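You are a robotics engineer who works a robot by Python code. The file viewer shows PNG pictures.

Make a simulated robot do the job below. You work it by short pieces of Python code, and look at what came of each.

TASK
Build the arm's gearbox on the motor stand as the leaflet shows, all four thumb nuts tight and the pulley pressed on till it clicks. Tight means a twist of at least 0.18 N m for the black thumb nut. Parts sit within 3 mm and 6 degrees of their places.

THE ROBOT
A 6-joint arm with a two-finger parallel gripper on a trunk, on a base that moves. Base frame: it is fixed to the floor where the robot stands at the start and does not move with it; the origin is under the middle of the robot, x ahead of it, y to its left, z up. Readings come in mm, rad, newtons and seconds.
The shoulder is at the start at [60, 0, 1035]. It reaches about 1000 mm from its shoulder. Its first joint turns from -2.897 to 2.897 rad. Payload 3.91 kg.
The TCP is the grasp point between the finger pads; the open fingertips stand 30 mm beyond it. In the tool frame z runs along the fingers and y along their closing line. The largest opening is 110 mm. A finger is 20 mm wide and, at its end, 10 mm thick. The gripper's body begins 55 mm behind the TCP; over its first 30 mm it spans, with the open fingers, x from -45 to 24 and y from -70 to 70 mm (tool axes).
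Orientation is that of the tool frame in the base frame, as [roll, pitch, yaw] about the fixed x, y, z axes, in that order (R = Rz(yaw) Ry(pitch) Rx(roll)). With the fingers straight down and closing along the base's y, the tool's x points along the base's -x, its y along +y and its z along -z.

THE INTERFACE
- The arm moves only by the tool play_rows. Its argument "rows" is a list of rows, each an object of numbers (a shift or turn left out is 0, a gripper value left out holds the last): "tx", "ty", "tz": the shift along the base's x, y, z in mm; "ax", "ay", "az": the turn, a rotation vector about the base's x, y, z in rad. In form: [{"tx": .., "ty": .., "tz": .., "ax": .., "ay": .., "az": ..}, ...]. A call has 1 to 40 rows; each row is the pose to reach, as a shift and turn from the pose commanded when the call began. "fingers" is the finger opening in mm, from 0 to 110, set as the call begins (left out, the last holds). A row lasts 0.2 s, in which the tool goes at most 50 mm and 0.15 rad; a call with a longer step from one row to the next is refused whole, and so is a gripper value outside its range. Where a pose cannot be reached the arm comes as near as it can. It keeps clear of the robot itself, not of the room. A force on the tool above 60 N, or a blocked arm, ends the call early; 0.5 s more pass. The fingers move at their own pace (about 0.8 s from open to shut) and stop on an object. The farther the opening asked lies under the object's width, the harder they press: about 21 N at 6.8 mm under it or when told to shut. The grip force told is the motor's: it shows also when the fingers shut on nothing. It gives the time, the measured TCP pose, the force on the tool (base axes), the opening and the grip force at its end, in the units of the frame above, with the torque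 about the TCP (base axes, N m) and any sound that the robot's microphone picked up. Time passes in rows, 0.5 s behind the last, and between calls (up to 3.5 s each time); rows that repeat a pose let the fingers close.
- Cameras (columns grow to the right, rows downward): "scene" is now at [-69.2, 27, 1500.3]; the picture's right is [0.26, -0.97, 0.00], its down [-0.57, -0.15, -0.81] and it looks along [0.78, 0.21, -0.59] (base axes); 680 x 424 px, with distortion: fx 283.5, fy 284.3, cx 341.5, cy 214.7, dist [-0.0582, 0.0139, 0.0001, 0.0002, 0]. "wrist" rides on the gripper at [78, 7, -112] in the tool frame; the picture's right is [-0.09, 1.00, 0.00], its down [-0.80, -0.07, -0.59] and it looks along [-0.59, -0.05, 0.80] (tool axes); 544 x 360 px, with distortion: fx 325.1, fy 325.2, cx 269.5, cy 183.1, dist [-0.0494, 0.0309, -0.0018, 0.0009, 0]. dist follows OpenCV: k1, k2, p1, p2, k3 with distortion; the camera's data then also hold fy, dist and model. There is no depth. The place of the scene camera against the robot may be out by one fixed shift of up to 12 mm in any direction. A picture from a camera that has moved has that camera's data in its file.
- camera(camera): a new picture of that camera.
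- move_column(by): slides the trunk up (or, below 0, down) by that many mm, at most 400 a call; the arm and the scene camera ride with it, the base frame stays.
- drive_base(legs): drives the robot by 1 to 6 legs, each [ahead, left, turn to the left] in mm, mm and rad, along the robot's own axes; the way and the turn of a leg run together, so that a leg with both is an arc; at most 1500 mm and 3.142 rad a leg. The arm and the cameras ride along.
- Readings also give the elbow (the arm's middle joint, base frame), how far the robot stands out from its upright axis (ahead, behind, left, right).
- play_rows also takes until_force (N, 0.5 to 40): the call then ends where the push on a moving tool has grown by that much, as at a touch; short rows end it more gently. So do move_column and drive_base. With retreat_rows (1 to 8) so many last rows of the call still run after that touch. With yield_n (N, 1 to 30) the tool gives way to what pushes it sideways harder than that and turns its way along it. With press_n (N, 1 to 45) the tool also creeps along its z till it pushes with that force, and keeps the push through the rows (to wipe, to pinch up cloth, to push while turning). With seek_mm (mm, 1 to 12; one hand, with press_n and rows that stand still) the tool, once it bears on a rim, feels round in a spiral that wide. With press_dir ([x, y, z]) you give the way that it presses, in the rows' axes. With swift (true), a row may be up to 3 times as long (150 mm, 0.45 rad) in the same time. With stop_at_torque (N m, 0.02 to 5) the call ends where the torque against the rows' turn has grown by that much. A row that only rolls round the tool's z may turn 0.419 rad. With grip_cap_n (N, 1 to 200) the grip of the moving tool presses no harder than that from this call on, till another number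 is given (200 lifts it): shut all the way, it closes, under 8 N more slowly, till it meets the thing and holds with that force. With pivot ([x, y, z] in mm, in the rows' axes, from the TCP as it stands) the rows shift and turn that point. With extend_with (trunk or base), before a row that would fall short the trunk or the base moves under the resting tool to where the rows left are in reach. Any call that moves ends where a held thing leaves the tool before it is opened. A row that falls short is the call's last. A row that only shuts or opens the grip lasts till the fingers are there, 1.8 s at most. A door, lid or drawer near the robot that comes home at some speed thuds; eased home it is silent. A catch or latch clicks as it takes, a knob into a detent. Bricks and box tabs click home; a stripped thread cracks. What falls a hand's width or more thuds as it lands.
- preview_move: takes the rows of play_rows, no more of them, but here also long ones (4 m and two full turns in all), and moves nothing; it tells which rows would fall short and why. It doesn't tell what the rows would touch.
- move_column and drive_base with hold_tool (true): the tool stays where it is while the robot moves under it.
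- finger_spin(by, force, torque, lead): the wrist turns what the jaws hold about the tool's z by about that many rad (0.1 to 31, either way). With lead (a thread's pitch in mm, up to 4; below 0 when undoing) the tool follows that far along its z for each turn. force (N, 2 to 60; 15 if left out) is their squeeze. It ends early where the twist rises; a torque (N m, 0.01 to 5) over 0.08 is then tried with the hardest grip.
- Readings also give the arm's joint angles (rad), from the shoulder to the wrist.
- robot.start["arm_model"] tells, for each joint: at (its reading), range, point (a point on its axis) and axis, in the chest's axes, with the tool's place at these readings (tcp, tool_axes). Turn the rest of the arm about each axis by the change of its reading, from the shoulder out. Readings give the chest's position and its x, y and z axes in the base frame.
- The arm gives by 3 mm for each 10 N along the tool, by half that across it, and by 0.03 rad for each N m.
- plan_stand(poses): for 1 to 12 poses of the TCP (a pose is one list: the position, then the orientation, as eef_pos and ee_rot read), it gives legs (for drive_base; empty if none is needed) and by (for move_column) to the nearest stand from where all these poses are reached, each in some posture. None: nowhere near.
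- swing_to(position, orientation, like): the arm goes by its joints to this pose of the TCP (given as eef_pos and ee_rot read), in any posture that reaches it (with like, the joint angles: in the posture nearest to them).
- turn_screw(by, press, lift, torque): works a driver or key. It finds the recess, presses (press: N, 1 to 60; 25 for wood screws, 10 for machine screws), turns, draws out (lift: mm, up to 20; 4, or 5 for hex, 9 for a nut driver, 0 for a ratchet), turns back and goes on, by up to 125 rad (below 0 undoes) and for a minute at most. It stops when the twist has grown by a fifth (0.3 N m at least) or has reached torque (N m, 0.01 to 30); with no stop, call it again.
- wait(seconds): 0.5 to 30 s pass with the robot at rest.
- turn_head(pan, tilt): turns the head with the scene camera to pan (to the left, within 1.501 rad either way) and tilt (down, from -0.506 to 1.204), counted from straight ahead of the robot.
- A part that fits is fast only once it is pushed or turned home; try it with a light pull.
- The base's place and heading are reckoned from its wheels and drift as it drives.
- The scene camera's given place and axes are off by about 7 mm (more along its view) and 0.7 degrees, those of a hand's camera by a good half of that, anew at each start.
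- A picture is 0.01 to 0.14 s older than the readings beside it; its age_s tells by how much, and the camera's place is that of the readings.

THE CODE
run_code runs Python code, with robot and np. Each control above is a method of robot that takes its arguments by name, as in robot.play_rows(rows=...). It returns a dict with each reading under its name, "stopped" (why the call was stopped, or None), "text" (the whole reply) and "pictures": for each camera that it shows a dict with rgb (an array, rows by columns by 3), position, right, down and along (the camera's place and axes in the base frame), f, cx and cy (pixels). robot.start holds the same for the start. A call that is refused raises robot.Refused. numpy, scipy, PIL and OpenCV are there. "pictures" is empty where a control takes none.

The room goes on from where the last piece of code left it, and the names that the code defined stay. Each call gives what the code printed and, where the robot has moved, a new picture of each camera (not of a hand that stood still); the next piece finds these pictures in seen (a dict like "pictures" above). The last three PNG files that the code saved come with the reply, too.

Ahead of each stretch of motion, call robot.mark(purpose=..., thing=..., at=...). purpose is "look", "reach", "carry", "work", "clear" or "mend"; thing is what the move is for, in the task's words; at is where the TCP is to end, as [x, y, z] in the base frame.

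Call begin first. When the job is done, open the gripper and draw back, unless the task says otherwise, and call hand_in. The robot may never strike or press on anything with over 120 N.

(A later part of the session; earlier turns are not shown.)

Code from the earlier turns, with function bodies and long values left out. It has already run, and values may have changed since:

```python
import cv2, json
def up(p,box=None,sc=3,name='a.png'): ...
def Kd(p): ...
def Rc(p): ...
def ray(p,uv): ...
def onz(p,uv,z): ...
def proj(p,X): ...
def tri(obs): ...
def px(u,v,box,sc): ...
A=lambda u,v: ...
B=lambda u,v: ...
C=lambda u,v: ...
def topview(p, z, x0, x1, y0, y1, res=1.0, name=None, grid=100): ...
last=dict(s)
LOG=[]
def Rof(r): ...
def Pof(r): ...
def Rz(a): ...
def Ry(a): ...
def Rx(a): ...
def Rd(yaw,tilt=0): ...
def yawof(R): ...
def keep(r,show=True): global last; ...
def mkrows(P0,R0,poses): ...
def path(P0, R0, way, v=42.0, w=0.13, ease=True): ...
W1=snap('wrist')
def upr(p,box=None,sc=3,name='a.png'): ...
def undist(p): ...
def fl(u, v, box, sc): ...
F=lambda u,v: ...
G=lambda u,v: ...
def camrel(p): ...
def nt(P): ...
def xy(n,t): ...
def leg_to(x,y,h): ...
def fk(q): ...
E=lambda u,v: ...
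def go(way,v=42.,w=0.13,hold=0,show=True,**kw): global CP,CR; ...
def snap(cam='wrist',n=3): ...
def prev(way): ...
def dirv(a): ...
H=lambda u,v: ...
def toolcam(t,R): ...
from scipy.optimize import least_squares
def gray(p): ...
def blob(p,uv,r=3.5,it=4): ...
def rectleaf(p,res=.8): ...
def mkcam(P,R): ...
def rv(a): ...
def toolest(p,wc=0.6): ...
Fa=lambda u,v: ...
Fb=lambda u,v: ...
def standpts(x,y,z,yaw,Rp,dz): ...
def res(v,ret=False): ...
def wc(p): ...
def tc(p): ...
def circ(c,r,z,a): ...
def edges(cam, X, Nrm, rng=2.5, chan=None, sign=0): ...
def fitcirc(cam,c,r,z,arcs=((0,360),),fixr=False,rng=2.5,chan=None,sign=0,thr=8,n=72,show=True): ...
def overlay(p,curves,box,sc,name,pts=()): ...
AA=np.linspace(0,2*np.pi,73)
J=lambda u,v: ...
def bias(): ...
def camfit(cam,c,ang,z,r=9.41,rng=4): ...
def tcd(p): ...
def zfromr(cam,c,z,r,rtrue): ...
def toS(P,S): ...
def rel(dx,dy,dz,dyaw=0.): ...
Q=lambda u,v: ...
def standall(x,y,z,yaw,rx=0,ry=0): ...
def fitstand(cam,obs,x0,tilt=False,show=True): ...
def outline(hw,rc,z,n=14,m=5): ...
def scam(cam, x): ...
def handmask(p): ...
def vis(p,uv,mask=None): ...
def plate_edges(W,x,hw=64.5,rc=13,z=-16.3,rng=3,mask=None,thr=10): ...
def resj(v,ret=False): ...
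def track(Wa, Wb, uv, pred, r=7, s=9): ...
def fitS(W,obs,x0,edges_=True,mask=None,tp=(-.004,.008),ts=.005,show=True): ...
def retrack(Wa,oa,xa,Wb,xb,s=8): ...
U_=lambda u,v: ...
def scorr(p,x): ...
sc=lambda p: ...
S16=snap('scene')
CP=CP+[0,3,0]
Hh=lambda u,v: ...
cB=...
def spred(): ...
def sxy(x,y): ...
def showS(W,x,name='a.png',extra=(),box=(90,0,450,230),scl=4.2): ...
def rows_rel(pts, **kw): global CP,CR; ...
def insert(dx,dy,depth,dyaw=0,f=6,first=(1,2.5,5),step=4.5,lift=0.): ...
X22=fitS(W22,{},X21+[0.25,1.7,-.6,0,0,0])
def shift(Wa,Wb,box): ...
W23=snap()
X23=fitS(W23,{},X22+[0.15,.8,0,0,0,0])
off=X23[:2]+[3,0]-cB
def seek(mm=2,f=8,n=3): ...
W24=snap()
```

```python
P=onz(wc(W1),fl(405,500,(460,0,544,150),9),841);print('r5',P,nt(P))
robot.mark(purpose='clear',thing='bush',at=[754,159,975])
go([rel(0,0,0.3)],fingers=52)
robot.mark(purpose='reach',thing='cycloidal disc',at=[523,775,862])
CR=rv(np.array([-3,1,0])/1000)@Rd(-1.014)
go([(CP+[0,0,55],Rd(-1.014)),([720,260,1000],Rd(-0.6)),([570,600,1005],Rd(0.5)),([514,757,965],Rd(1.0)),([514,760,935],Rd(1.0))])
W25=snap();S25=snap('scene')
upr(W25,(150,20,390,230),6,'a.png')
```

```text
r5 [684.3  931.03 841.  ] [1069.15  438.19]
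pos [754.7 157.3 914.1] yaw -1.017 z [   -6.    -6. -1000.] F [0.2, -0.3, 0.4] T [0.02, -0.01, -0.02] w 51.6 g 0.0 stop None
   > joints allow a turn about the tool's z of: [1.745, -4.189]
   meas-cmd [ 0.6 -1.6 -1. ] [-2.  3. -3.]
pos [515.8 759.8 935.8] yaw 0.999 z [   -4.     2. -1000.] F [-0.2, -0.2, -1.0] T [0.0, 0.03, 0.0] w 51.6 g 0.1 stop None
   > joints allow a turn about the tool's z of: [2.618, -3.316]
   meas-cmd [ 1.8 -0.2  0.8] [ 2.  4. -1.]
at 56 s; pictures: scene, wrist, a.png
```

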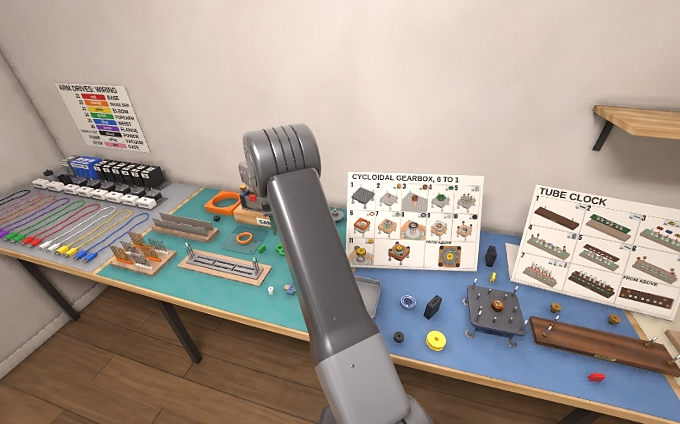

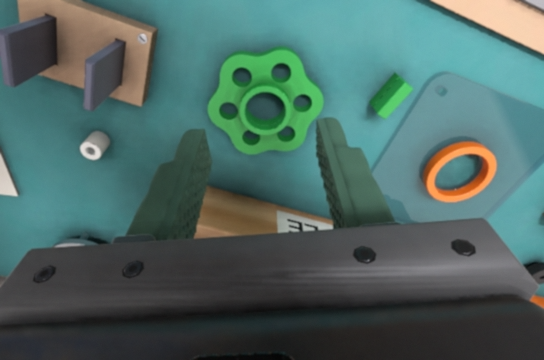

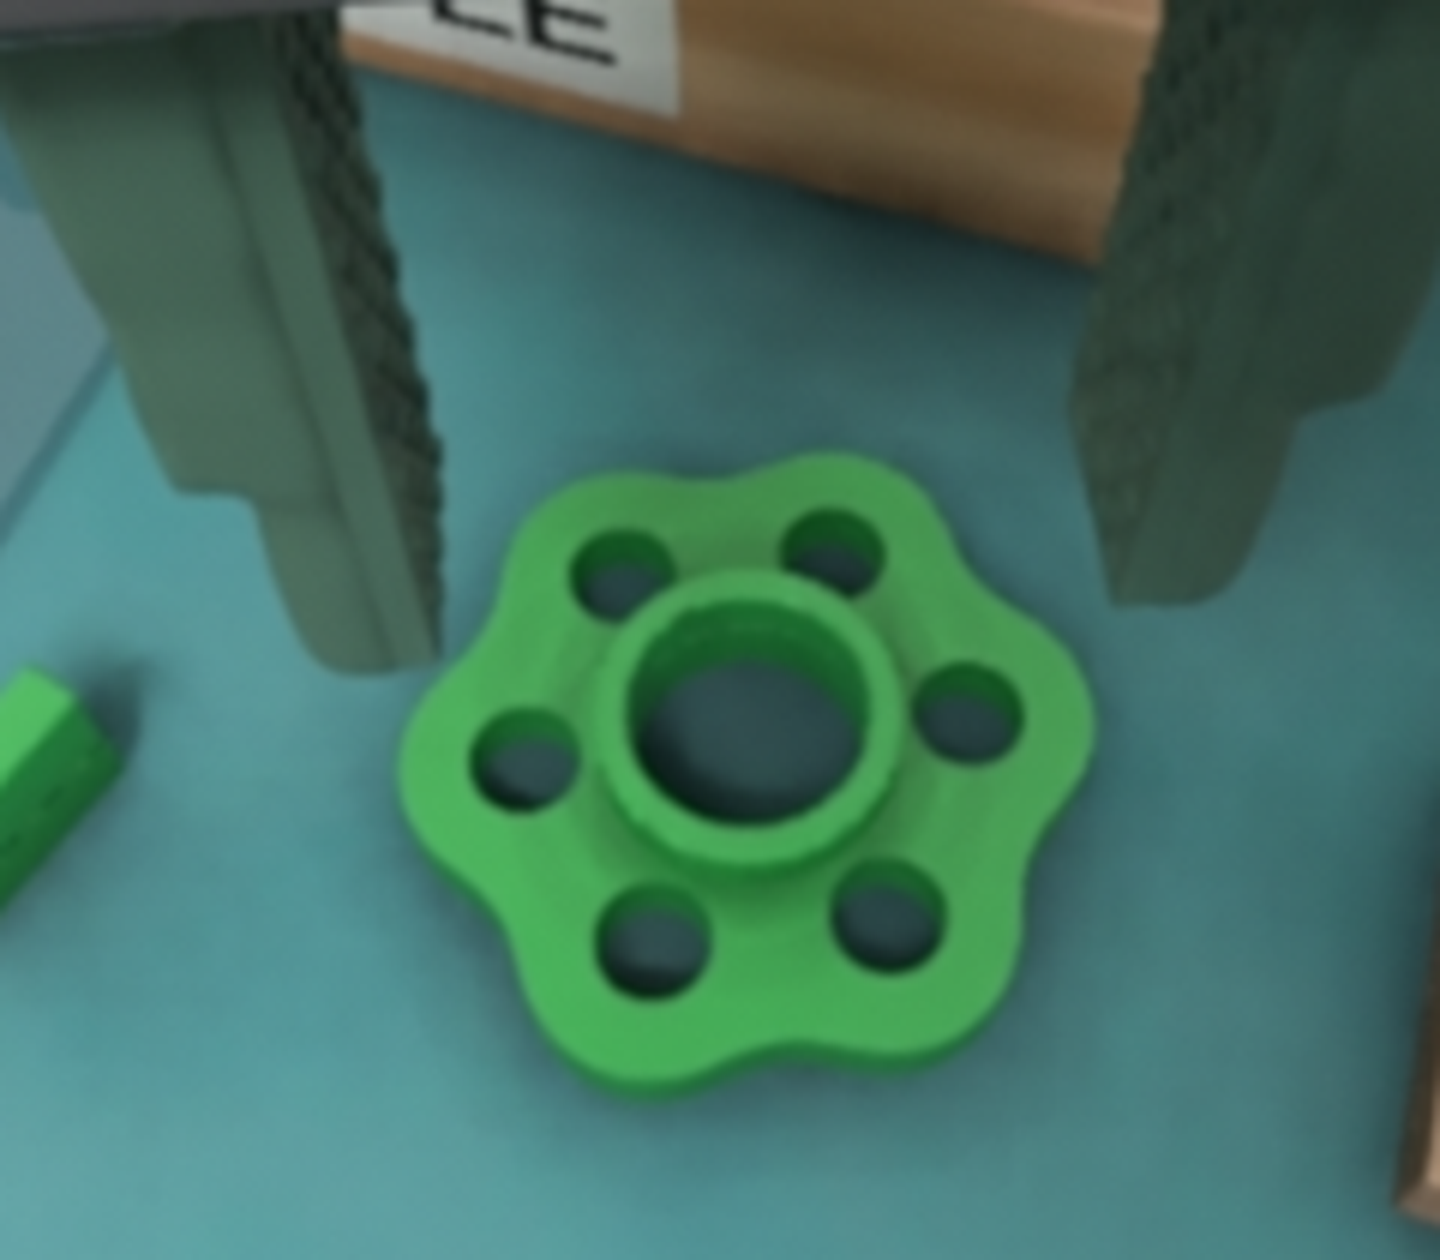

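```python
c25=wc(W25)
hs=[H(622,576),H(833,553),H(968,713),H(889,915),H(653,941),H(525,760)]
def discfit(cam,hs,z,r=6.5,show=False):
    C_=[];R_=[]
    for u in hs:
        c,rr,_=fitcirc(cam,u if len(u)==3 else onz(cam,u,z),r,z,chan=(-.5,1,-.5),sign=1,show=show,rng=2);C_.append(c);R_.append(rr)
    C_=np.array(C_);m=C_.mean(0);a=np.arctan2(*(C_-m).T[::-1]);ang=np.angle(np.exp(6j*a).mean())/6
    print('holes centre',m,'R',np.linalg.norm(C_-m,axis=1),'r',np.array(R_),'ang %.4f'%ang);return m,ang
for z in(830,831): m,ang=discfit(c25,hs,z)
for z in(837,838,839): c,r,e=fitcirc(c25,onz(c25,H(748,712),z),13.8,z,chan=(0,1,0),sign=1)
c,r,e=fitcirc(c25,c,17.4,838,arcs=((200,280),),chan=(0,1,0),sign=-1,fixr=True,rng=1.5)
for z in(823,824): fitcirc(c25,m,13.8,z,arcs=((10,100),),chan=(0,1,-1),sign=1,fixr=True)
def cyc(n=180,Rp=46,e=3,rr=7.5):
    t=np.linspace(0,2*np.pi,n,endpoint=False);z=Rp*np.exp(1j*t)-e*np.exp(7j*t);dz=1j*Rp*np.exp(1j*t)-7j*e*np.exp(7j*t);nn=-1j*dz/abs(dz)
    z=z-rr*nn;return np.c_[z.real,z.imag,0*t],np.c_[nn.real,nn.imag,0*t]
CY,CYN=cyc()
R_=Rz(ang+np.pi/6)
e,nn,mm=edges(c25,CY@R_.T+np.r_[m,831],CYN@R_.T,3,chan=(-.3,1,-.7),sign=-1)
dd=((onz(c25,e,831)-(CY@R_.T+np.r_[m,831]))*(CYN@R_.T)).sum(1);print(np.round(dd[::6],2))
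overlay(W25,[proj(c25,CY@R_.T+np.r_[m,831]),proj(c25,CY@R_.T+np.r_[m,823]),proj(c25,circ(m,17.4,838,AA)),proj(c25,circ(m,17.4,831,AA))],(200,40,335,165),10,'a.png')
```

```text
holes centre [523.89 770.91] R [26.57 27.01 26.03 26.58 26.48 26.23] r [5.91 5.86 6.76 5.97 6.17 6.36] ang 0.4918
holes centre [523.63 770.58] R [26.44 26.88 25.9  26.44 26.37 26.11] r [5.88 5.83 6.73 5.96 6.14 6.33] ang 0.4920
circ c [524.12 771.23] r 14.00 z 837.0 n 72/72 rms 0.14
circ c [523.85 770.88] r 13.93 z 838.0 n 72/72 rms 0.14
circ c [523.57 770.53] r 13.86 z 839.0 n 72/72 rms 0.14
circ c [523.33 770.38] r 17.40 z 838.0 n 16/16 rms 0.08
circ c [523.45 770.14] r 13.80 z 823.0 n 18/18 rms 0.10
circ c [523.15 769.76] r 13.80 z 824.0 n 18/18 rms 0.10
[-0.61 -0.84 -0.84 -0.97 -0.96 -0.82 -0.94 -0.83 -0.75 -0.07 -0.01 -0.71 -0.21  1.08  1.03  1.25  1.5   0.74 -0.65 -0.83 -0.46 -0.48 -0.69 -0.79 -0.79 -0.6
 -0.81 -0.72 -0.92 -0.97]
at 56 s; pictures: a.png
```

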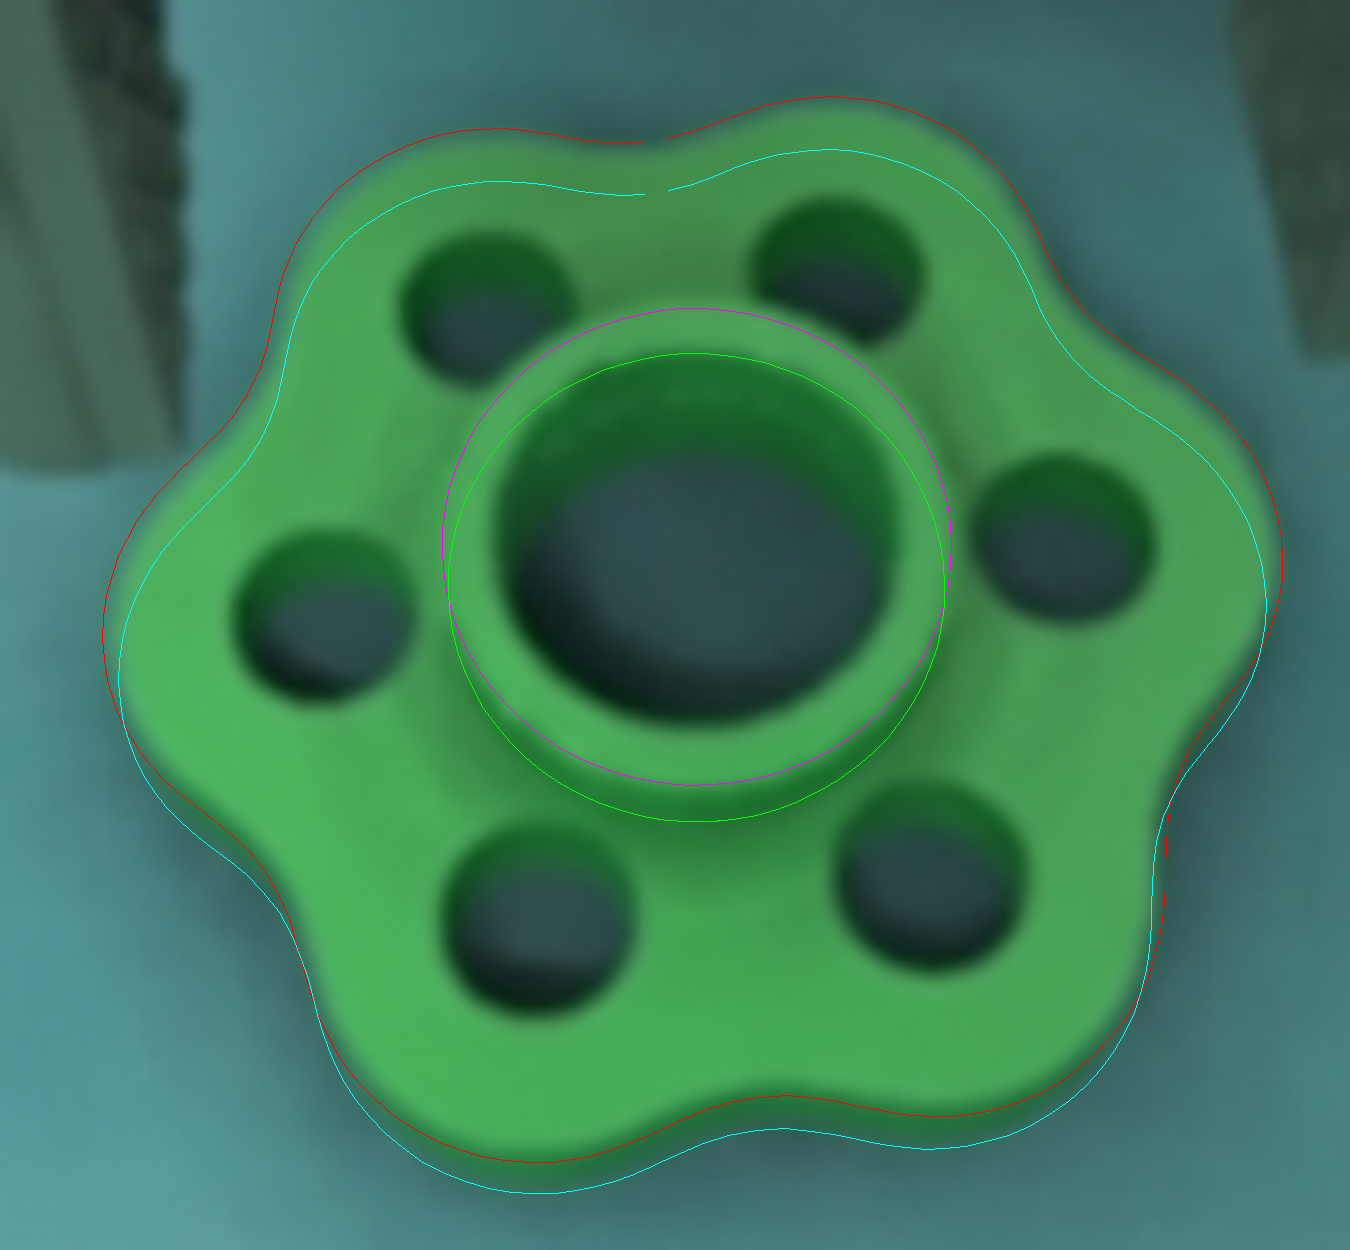

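```python
Pn=toolest(W25)[0];D0=np.array([523.7,770.7])
go([(CP+np.r_[(D0-Pn[:2]),-35],Rd(1.012)),(CP+np.r_[D0-Pn[:2],866-Pn[2]],Rd(1.015))],v=25)
W26=snap();k=tcd(W26)
c,r,e=fitcirc(k,[0,0],13.9,-27.5,chan=(0,1,0),sign=1,rng=4);print(zfromr(k,c,-27.5,r,13.9))
def discpose(cam,c,ang,z,mask=None,W=None,show=True,off=-0.8):
    x=np.r_[c[:2],ang,z]
    for it in range(3):
        R_=Rz(x[2]);P=(CY+off*CYN)@R_.T+[x[0],x[1],x[3]];N=CYN@R_.T
        e,nn,mm=edges(cam,P,N,3 if it==0 else 2,chan=(-.3,1,-.7),sign=-1)
        ok=(mm>4)&(((cam['position']-P)*N).sum(1)<5)
        if W is not None: ok&=vis(W,proj(cam,P),mask)
        f=lambda y:np.r_[((proj(cam,((CY+off*CYN)@Rz(y[2]).T+[y[0],y[1],y[3]])[ok])-e[ok])*nn[ok]).sum(1)/.3,(y[3]-z)/.5]
        so=least_squares(f,x,loss='soft_l1');x=so.x
    if show: print('disc',x[:2],'ang %.4f z %.1f n %d med %.2f'%(x[2],x[3],ok.sum(),np.median(np.abs(so.fun))*.3))
    return x
print(discpose(c25,D0,1.016,830.7));xd=discpose(k,c,0,-35.3,W=W26)
upr(W26,(150,20,390,230),6,'a.png')
```

```text
pos [521.2 769.2 866.2] yaw 1.019 z [   -0.     3. -1000.] F [-0.7, 0.0, 0.3] T [-0.02, -0.01, 0.0] w 51.6 g 0.1 stop None
   > joints allow a turn about the tool's z of: [2.618, -3.142]
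   meas-cmd [-0.27 -2.96  1.06] [3. 0. 4.]
circ c [1.79 0.23] r 13.87 z -27.5 n 72/72 rms 0.13
(array([1.94, 0.21]), np.float64(-27.75568504711019))
disc [523.66 770.5 ] ang 1.0129 z 831.0 n 116 med 0.09
[523.66 770.5    1.01 831.03]
disc [1.75 0.14] ang -0.0051 z -35.5 n 69 med 0.12
at 57 s; pictures: scene, wrist, a.png
```

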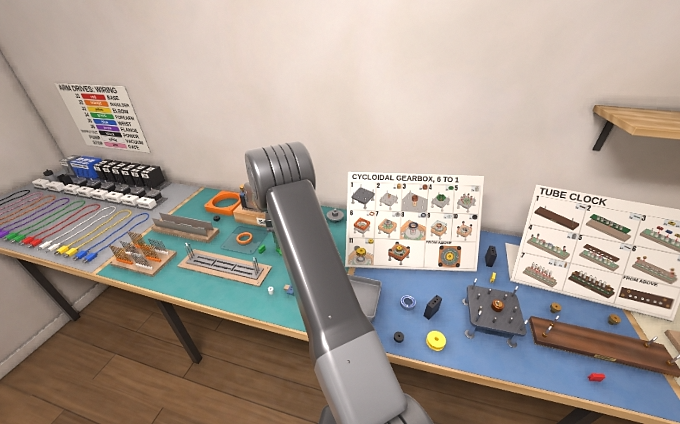

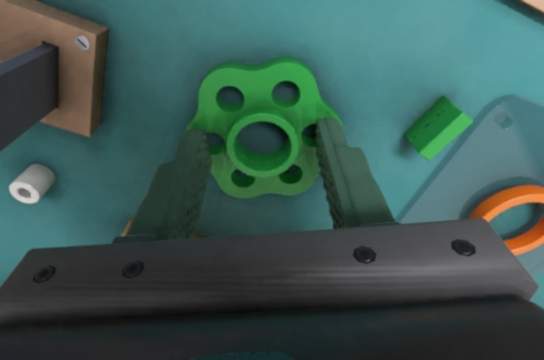

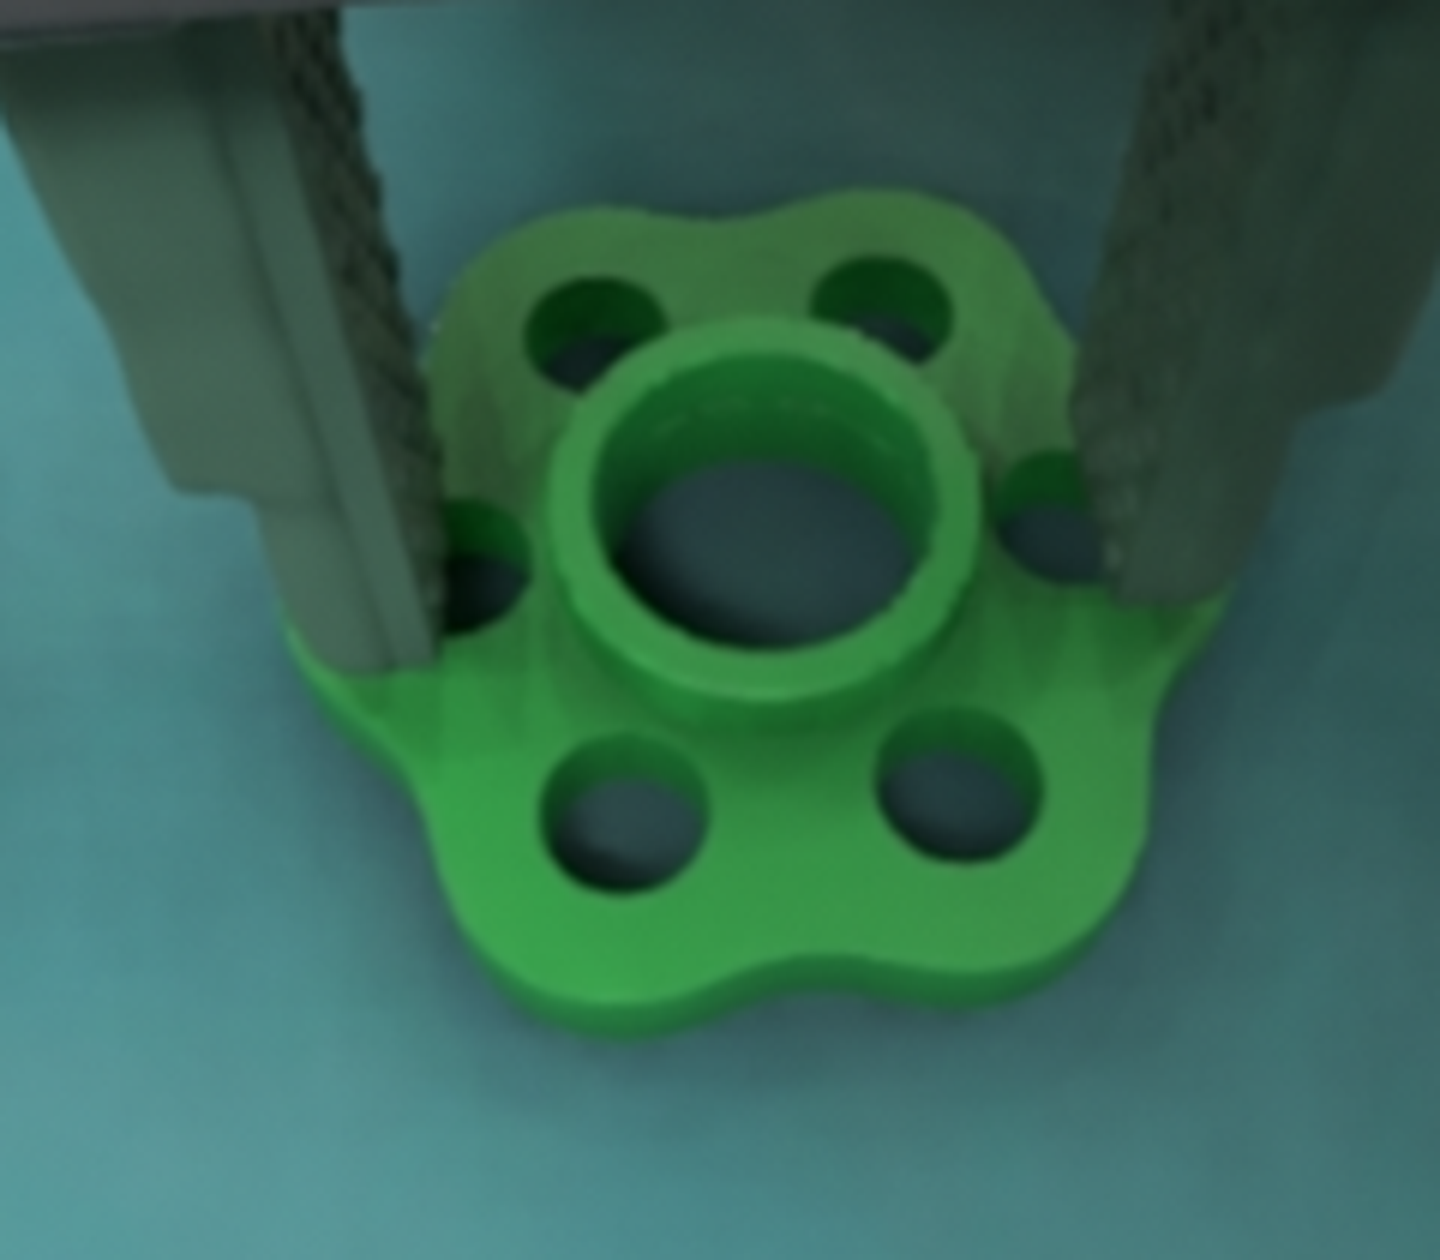

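```python
rows_rel([(1.8,0,-4.4)])
go([(CP,CR)],fingers=0)
W27=snap();k=tcd(W27)
cD,r,e=fitcirc(k,[0,0],13.9,-23.3,chan=(0,1,0),sign=1,rng=4);print(zfromr(k,cD,-23.3,r,13.9))
xd=discpose(k,cD,0,-31.1,W=W27)
```

```text
pos [522.7 771.2 861.5] yaw 1.017 z [    1.     2. -1000.] F [-0.7, -0.7, 3.0] T [-0.11, -0.08, -0.01] w 51.6 g 0.0 stop None
   > joints allow a turn about the tool's z of: [2.618, -3.142]
pos [523.1 772.3 862.6] yaw 1.018 z [   -2.    -2. -1000.] F [0.9, -2.5, 5.9] T [0.02, 0.0, -0.01] w 34.6 g 20.6 stop None
   > mean force: [0.25, -0.8, 4.95]
   > joints allow a turn about the tool's z of: [2.618, -3.142]
   meas-cmd [ 0.68 -1.39  1.86] [-2.  2.  3.]
circ c [0.19 0.2 ] r 13.82 z -23.3 n 56/72 rms 0.20
(array([0.63, 0.14]), np.float64(-24.053233105263857))
disc [0.43 0.14] ang -0.0028 z -31.5 n 60 med 0.08
at 59 s; pictures: scene, wrist
```

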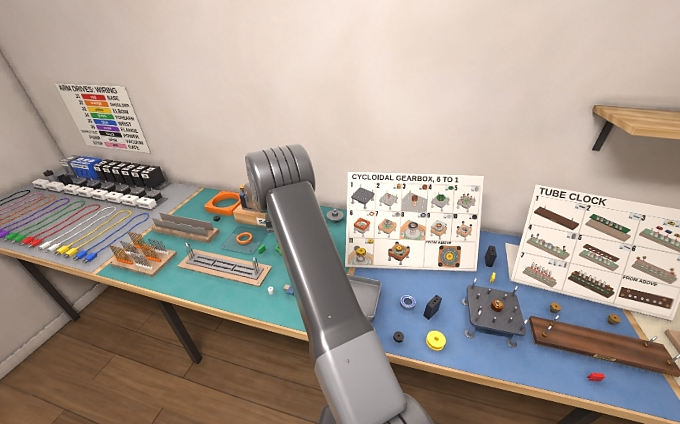

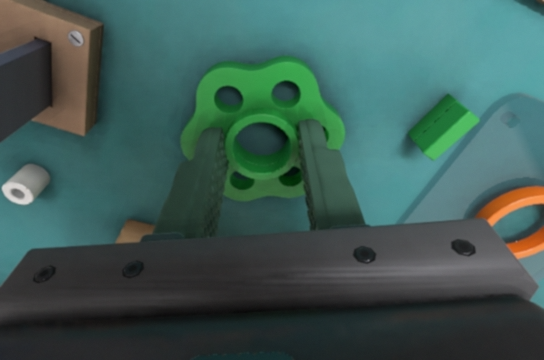

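```python
YD=-1.014+np.pi/3+0.003
T=sxy(3,0)-(Rz(YD)@[.45,.15,0])[:2]
robot.mark(purpose='carry',thing='cycloidal disc',at=[T[0],T[1],920])
go([(CP+[0,0,60],CR),([535,720,985],Rd(0.95)),([670,380,1005],Rd(0.35)),([T[0],T[1]+3,985],Rd(YD)),([T[0],T[1],940],Rd(YD))])
W28=snap();k=tcd(W28);xd=discpose(k,cD,0,-31.4,W=W28)
def heldmask(W,curves):
    m=handmask(W).astype(np.uint8);k=tcd(W)
    cv2.fillConvexPoly(m,cv2.convexHull(proj(k,np.concatenate(curves)).round().astype(np.int32)),1)
    return cv2.dilate(m,np.ones((5,5)))>0
mk=heldmask(W28,[CY+[0,0,-31],CY+[0,0,-40]])
print(spred());X28=fitS(W28,{},spred(),mask=mk)
showS(W28,X28,extra=[circ([3,0],13.5,-1.6,AA)])
```

```text
pos [753.  159.6 939.7] yaw 0.035 z [   -1.     7. -1000.] F [0.0, 0.1, -0.3] T [0.01, 0.02, 0.0] w 34.6 g 20.8 stop None
   > joints allow a turn about the tool's z of: [2.793, -3.142]
   meas-cmd [-0.04  0.91 -0.3 ] [ 7.  1. -2.]
disc [0.38 0.14] ang -0.0012 z -31.5 n 60 med 0.10
[ -1.04   2.75 -42.7   -1.05]
stand [ -1.79   3.51 -42.11] mrad [-1049.6    -6.3     4.4] pts [] edges (35, np.float64(0.07))
at 64 s; pictures: scene, wrist, a.png
```

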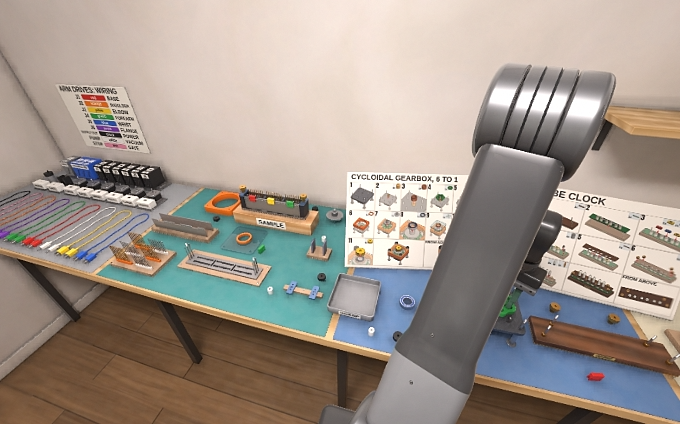

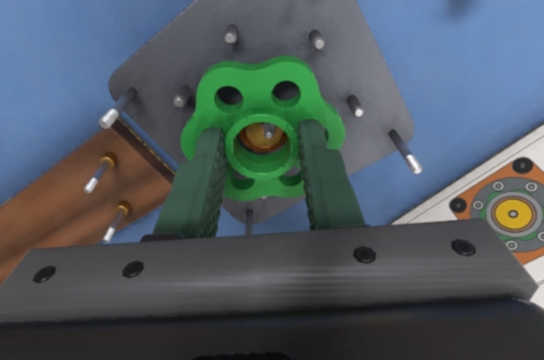

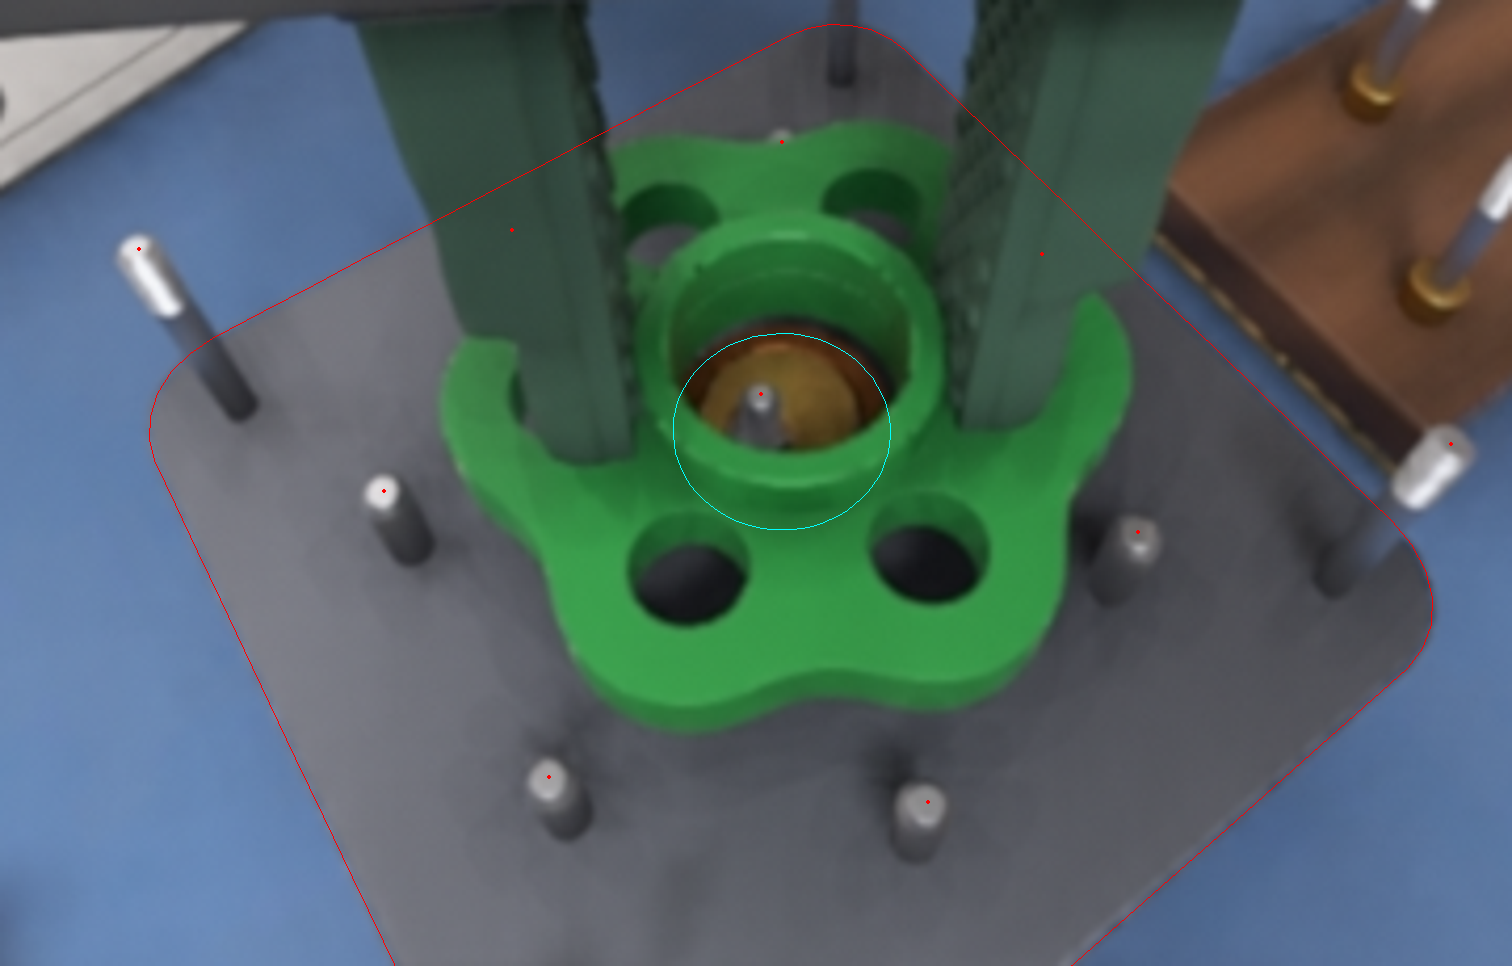

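```python
robot.mark(purpose='work',thing='cycloidal disc',at=[753,160,920])
z0=CP[2]
r=insert(-0.68,0.77,20.6,lift=-2,first=(3.5,5,7),f=5)
if r['stopped'] and z0-CP[2]<10: seek()
W29=snap();k=tcd(W29);xd=discpose(k,cD,0,-31.4,W=W29);X29=fitS(W29,{},X28+[.7,-.8,19.3,0,0,0],mask=mk)
print('disc in stand',Rz(-X29[3])[:2,:2]@(xd[:2]-X29[:2]),xd[3]-X29[2],xd[2]-X29[3]-np.pi/3)
showS(W29,X29)
```

```text
pos [753.2 157.8 938.6] yaw 0.035 z [   -1.     7. -1000.] F [-0.1, -0.1, -0.4] T [0.04, 0.02, 0.01] w 34.6 g 20.6 stop stopped in row 4: the force on the tool changed by as much as was asked; the commanded pose now lies on the row's line, as far along as the tool got
   > joints allow a turn about the tool's z of: [2.793, -3.142]
   > stopped in row 4: the force on the tool changed by as much as was asked; the commanded pose now lies on the row's line, as far along as the tool got
down 0.8 of 20.6
pos [754.  159.9 921.7] yaw 0.039 z [   -4.     1. -1000.] F [-0.7, -0.1, -1.7] T [0.01, 0.02, 0.04] w 34.6 g 21.2 stop stopped in row 3: it sank and bears again, or is held from two sides; the commanded pose is now the measured one
   > mean force: [-0.2, 0.15, 4.39]
   > joints allow a turn about the tool's z of: [2.793, -3.142]
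   > the tool went since the first touch: [1.3, 1.4, -15.8]
   > stopped in row 3: it sank and bears again, or is held from two sides; the commanded pose is now the measured one
sank 16.9 t 69.7
disc [0.4  0.13] ang -0.0011 z -31.3 n 60 med 0.09
stand [ -1.77   1.76 -24.44] mrad [-1050.5    -1.2    10.4] pts [] edges (29, np.float64(0.05))
disc in stand [2.5  1.08] -6.9041105012655635 0.0021318069721707467
at 70 s; pictures: scene, wrist, a.png
```

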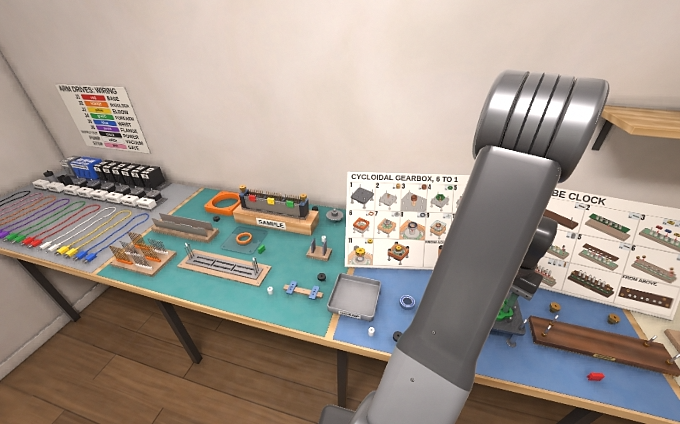

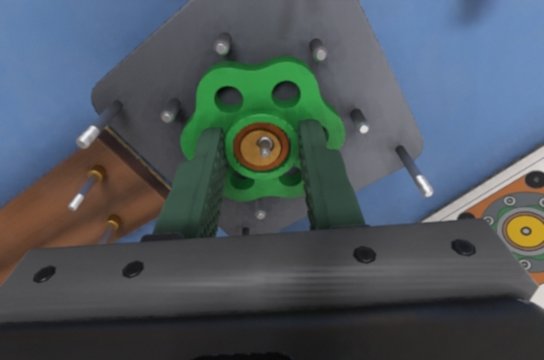

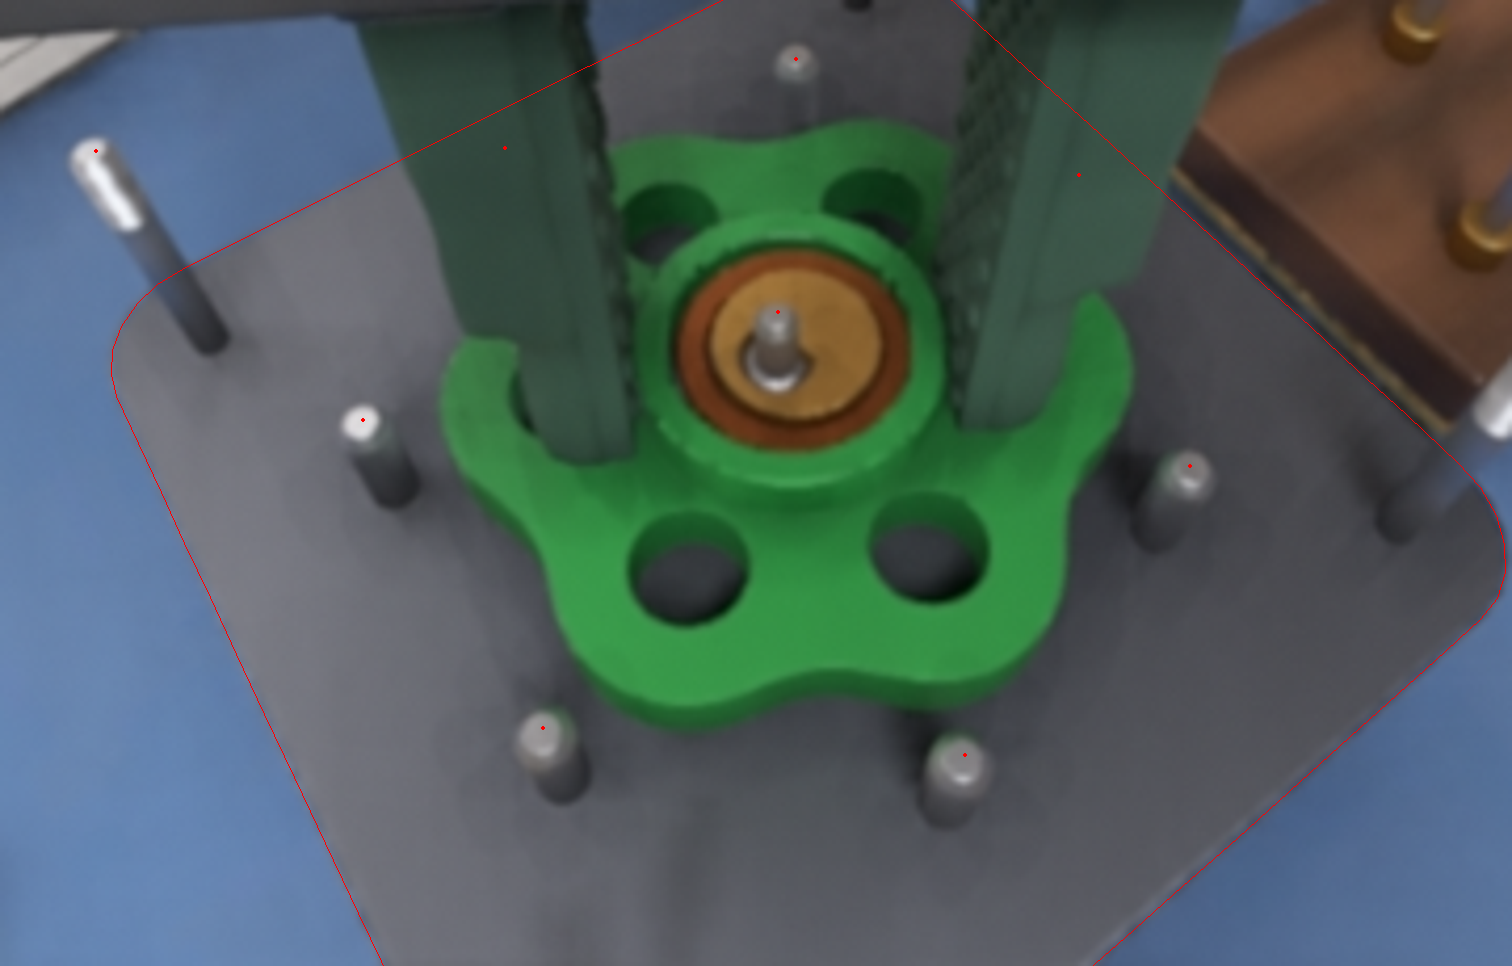

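```python
Z=lambda u,v:fl(u,v,(90,0,450,230),4.2)
o29={1:Z(795,62),3:Z(362,423),4:Z(541,733),5:Z(963,759),6:Z(1191,471),7:Z(777,318),9:Z(93,153)}
Xb=fitS(W29,o29,X29,mask=mk)
print('disc in stand',Rz(-Xb[3])[:2,:2]@(xd[:2]-Xb[:2]),xd[3]-Xb[2],xd[2]-Xb[3]-np.pi/3)
k=tcd(W29)
for zb in(-39.3,-40.3,-41.3):
    P=(CY-.8*CYN)@Rz(xd[2]).T+[xd[0],xd[1],zb];sel=P[:,0]<-25
    e,nn,mm=edges(k,P[sel],(CYN@Rz(xd[2]).T)[sel],2,chan=(-.5,1,-.5),sign=-1);print(zb,np.median(((onz(k,e,zb)-P[sel])*CYN[sel]).sum(1)))
cc,rr,_=fitcirc(k,[0,0],9.45,Xb[2]+1.4,chan=(0,1,0),sign=-1);print('cam in stand',Rz(-Xb[3])[:2,:2]@(cc-Xb[:2]))
upr(W29,(215,105,310,190),13,'a.png')
```

```text
stand [ -2.03   1.85 -24.56] mrad [-1050.9    -3.7     0.4] pts [-0.2  0.8 -0.1  0.  -0.4  0.2  0.1 -0.1  0.4  0.5  0.1  0.7 -0.1 -0.3] edges (28, np.float64(0.11))
disc in stand [2.7  1.25] -6.786077010482799 0.002526932338730248
-39.3 0.2318198822405459
-40.3 -0.007421402352946976
-41.3 -0.27428076377947325
circ c [-0.14 -0.54] r 9.48 z -23.2 n 72/72 rms 0.08
cam in stand [3.01 0.45]
at 70 s; pictures: a.png
```

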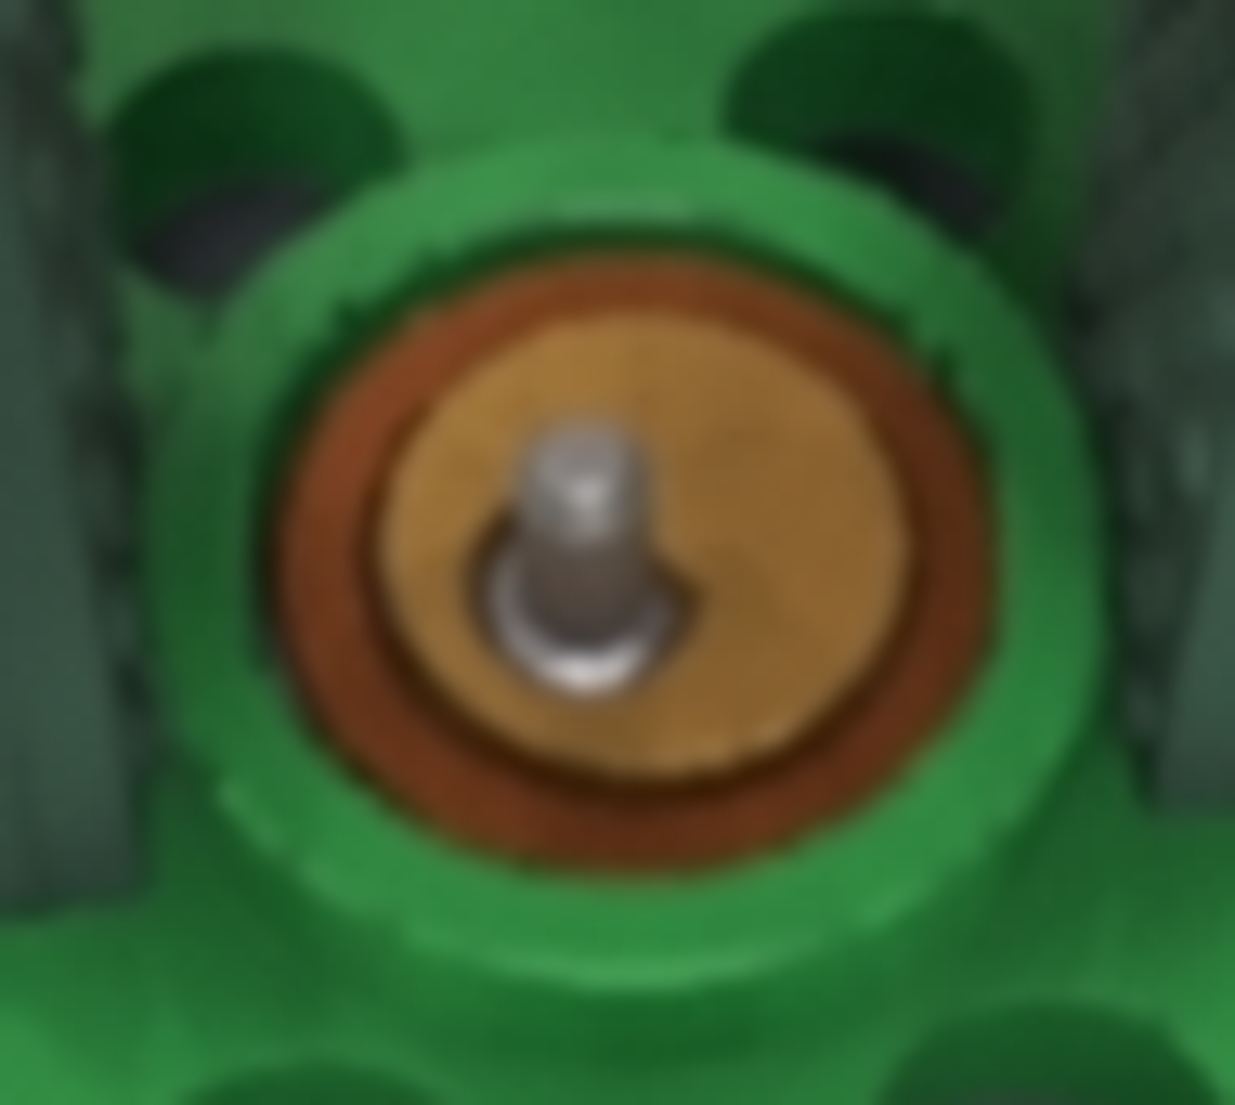

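```python
rows_rel([(-0.89,-0.86,-0.6)])
W30=snap();xd=discpose(tcd(W30),cD,0,-31.4,W=W30)
o30=retrack(W29,o29,Xb,W30,Xb+[.9,.86,.6,0,0,0]);X30=fitS(W30,o30,Xb,mask=mk)
print('disc in stand',Rz(-X30[3])[:2,:2]@(xd[:2]-X30[:2]),xd[3]-X30[2],xd[2]-X30[3]-np.pi/3)
```

```text
pos [752.7 159.1 922.1] yaw 0.039 z [   -3.     1. -1000.] F [0.4, 1.2, 1.6] T [-0.04, -0.03, 0.02] w 34.6 g 21.1 stop None
   > joints allow a turn about the tool's z of: [2.793, -3.142]
disc [0.42 0.13] ang -0.0017 z -31.4 n 60 med 0.10
stand [ -1.93   2.65 -24.57] mrad [-1050.3    -3.2     2.8] pts [-0.5  0.6 -0.1  0.1 -0.4 -0.   0.3 -0.   0.3  0.7  0.1  0.6 -0.2 -0.2] edges (30, np.float64(0.11))
disc in stand [3.35 0.79] -6.785383844236819 0.0014055832006487634
at 70 s; pictures: scene, wrist
```

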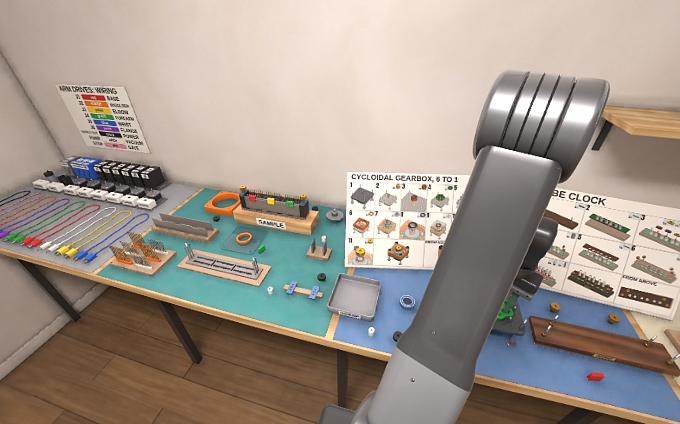

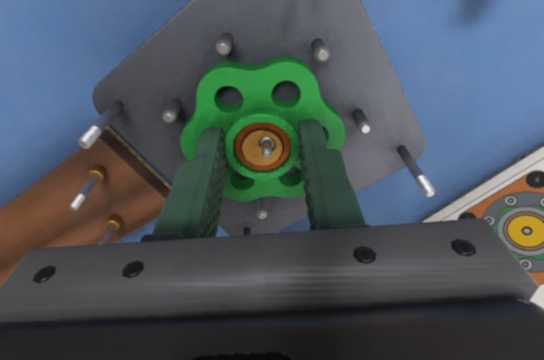

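```python
rows_rel([(-0.85,-0.05,0.3)])
W31=snap();xd=discpose(tcd(W31),cD,0,-31.4,W=W31)
o31=retrack(W29,o29,Xb,W31,X30+[.8,0,0,0,0,0]);X31=fitS(W31,o31,X30,mask=mk)
print('disc in stand',Rz(-X31[3])[:2,:2]@(xd[:2]-X31[:2]),xd[3]-X31[2],xd[2]-X31[3]-np.pi/3)
```

```text
pos [752.8 158.6 921.8] yaw 0.039 z [   -3.     1. -1000.] F [0.4, -0.2, 0.5] T [0.04, 0.0, 0.02] w 34.6 g 20.9 stop None
   > joints allow a turn about the tool's z of: [2.793, -3.142]
disc [0.4  0.13] ang -0.0015 z -31.3 n 60 med 0.09
stand [ -0.51   3.43 -24.53] mrad [-1050.2    -3.5     1.4] pts [-0.4  0.5 -0.2  0.2 -0.2  0.1  0.1 -0.1  0.3  0.8  0.1  0.1 -0.2 -0.2] edges (28, np.float64(0.1))
disc in stand [ 3.32 -0.85] -6.771774435840598 0.0015022518208693825
at 71 s; pictures: scene, wrist
```

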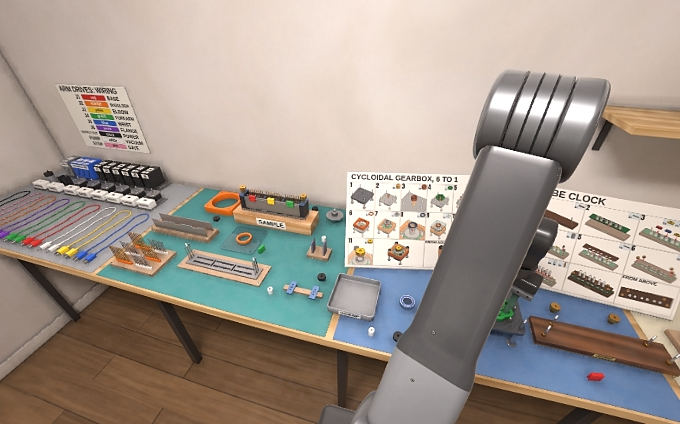

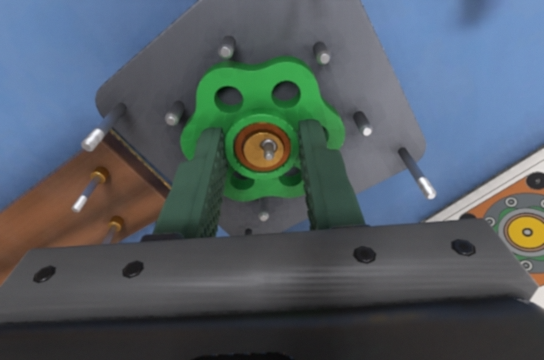

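```python
rows_rel([(0.5,0.45,0.)]*2)
W32=snap();xd=discpose(tcd(W32),cD,0,-31.4,W=W32)
o32=retrack(W29,o29,Xb,W32,X31+[-.5,-.5,0,0,0,0]);X32=fitS(W32,o32,X31,mask=mk)
print('disc in stand',Rz(-X32[3])[:2,:2]@(xd[:2]-X32[:2]),xd[3]-X32[2],xd[2]-X32[3]-np.pi/3)
```

```text
pos [753.  159.1 921.6] yaw 0.039 z [   -4.     1. -1000.] F [-0.5, 0.0, 2.0] T [-0.05, 0.01, -0.03] w 34.6 g 21.2 stop None
   > joints allow a turn about the tool's z of: [2.793, -3.142]
disc [0.43 0.13] ang -0.0013 z -31.3 n 60 med 0.10
stand [ -0.43   2.92 -24.53] mrad [-1050.2    -3.7     2.6] pts [-0.4  0.3 -0.1  0.1 -0.4  0.1  0.  -0.1  0.1  0.6  0.2  0.4 -0.1 -0.3] edges (28, np.float64(0.1))
disc in stand [ 2.85 -0.64] -6.793830828765749 0.0016489751312411816
at 71 s; pictures: scene, wrist
```

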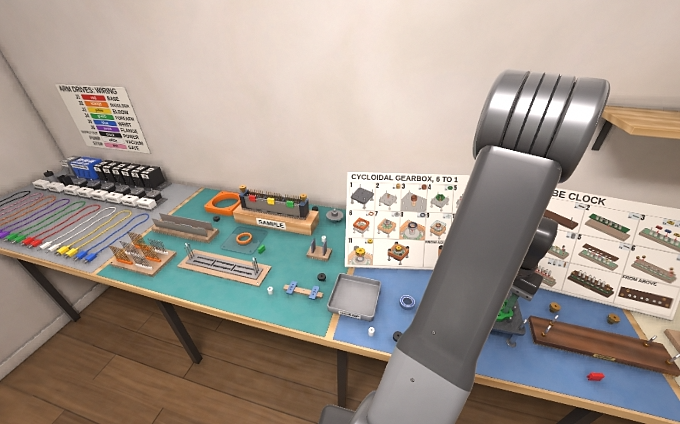

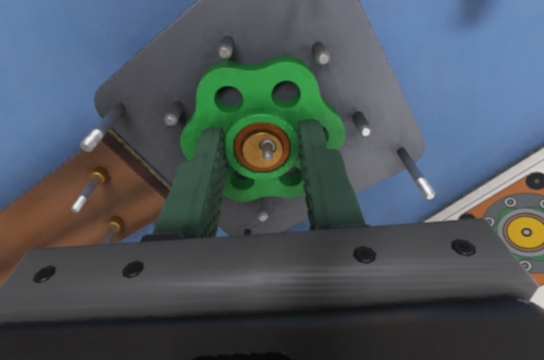

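```python
robot.mark(purpose='clear',thing='cycloidal disc',at=[753,159,975])
go([rel(0,0,0.5)],fingers=44)
R1P=np.array([494.7,354.5])
robot.mark(purpose='reach',thing='roller',at=[494.7,354.5,865])
CR=rv(np.array([0,-2,0])/1000)@Rd(0.039)
go([(CP+[0,0,50],Rd(0.04)),([690,215,990],Rd(0.1)),([515,337,945],Rd(0.3)),([R1P[0],R1P[1],888],Rd(0.3))])
W33=snap()
robot.mark(purpose='look',thing='roller',at=CP.tolist())
keep(robot.turn_head(pan=-0.6,tilt=0.72))
S33=snap('scene')
up(S33,(200,80,680,330),3.3,'a.png')
```

```text
pos [753.6 159.9 921.8] yaw 0.039 z [   -4.     1. -1000.] F [0.0, -0.1, -0.1] T [-0.01, 0.02, 0.0] w 43.7 g 0.0 stop None
   > joints allow a turn about the tool's z of: [2.793, -3.142]
   meas-cmd [ 0.82  0.51 -0.1 ] [-0.  0. -0.]
pos [494.1 356.8 888.6] yaw 0.302 z [   -6.    -2. -1000.] F [-0.5, -0.3, -0.6] T [-0.02, 0.01, -0.02] w 43.7 g 0.0 stop None
   > joints allow a turn about the tool's z of: [2.269, -3.665]
   meas-cmd [-0.6  2.3  0.6] [-2.  6.  2.]
pos [494.1 356.7 888.6] yaw 0.302 z [   -6.    -2. -1000.] F [-0.7, 0.1, 0.4] T [0.01, -0.01, -0.01] w 43.7 g 0.1 stop None
at 77 s; pictures: scene, wrist, a.png
```

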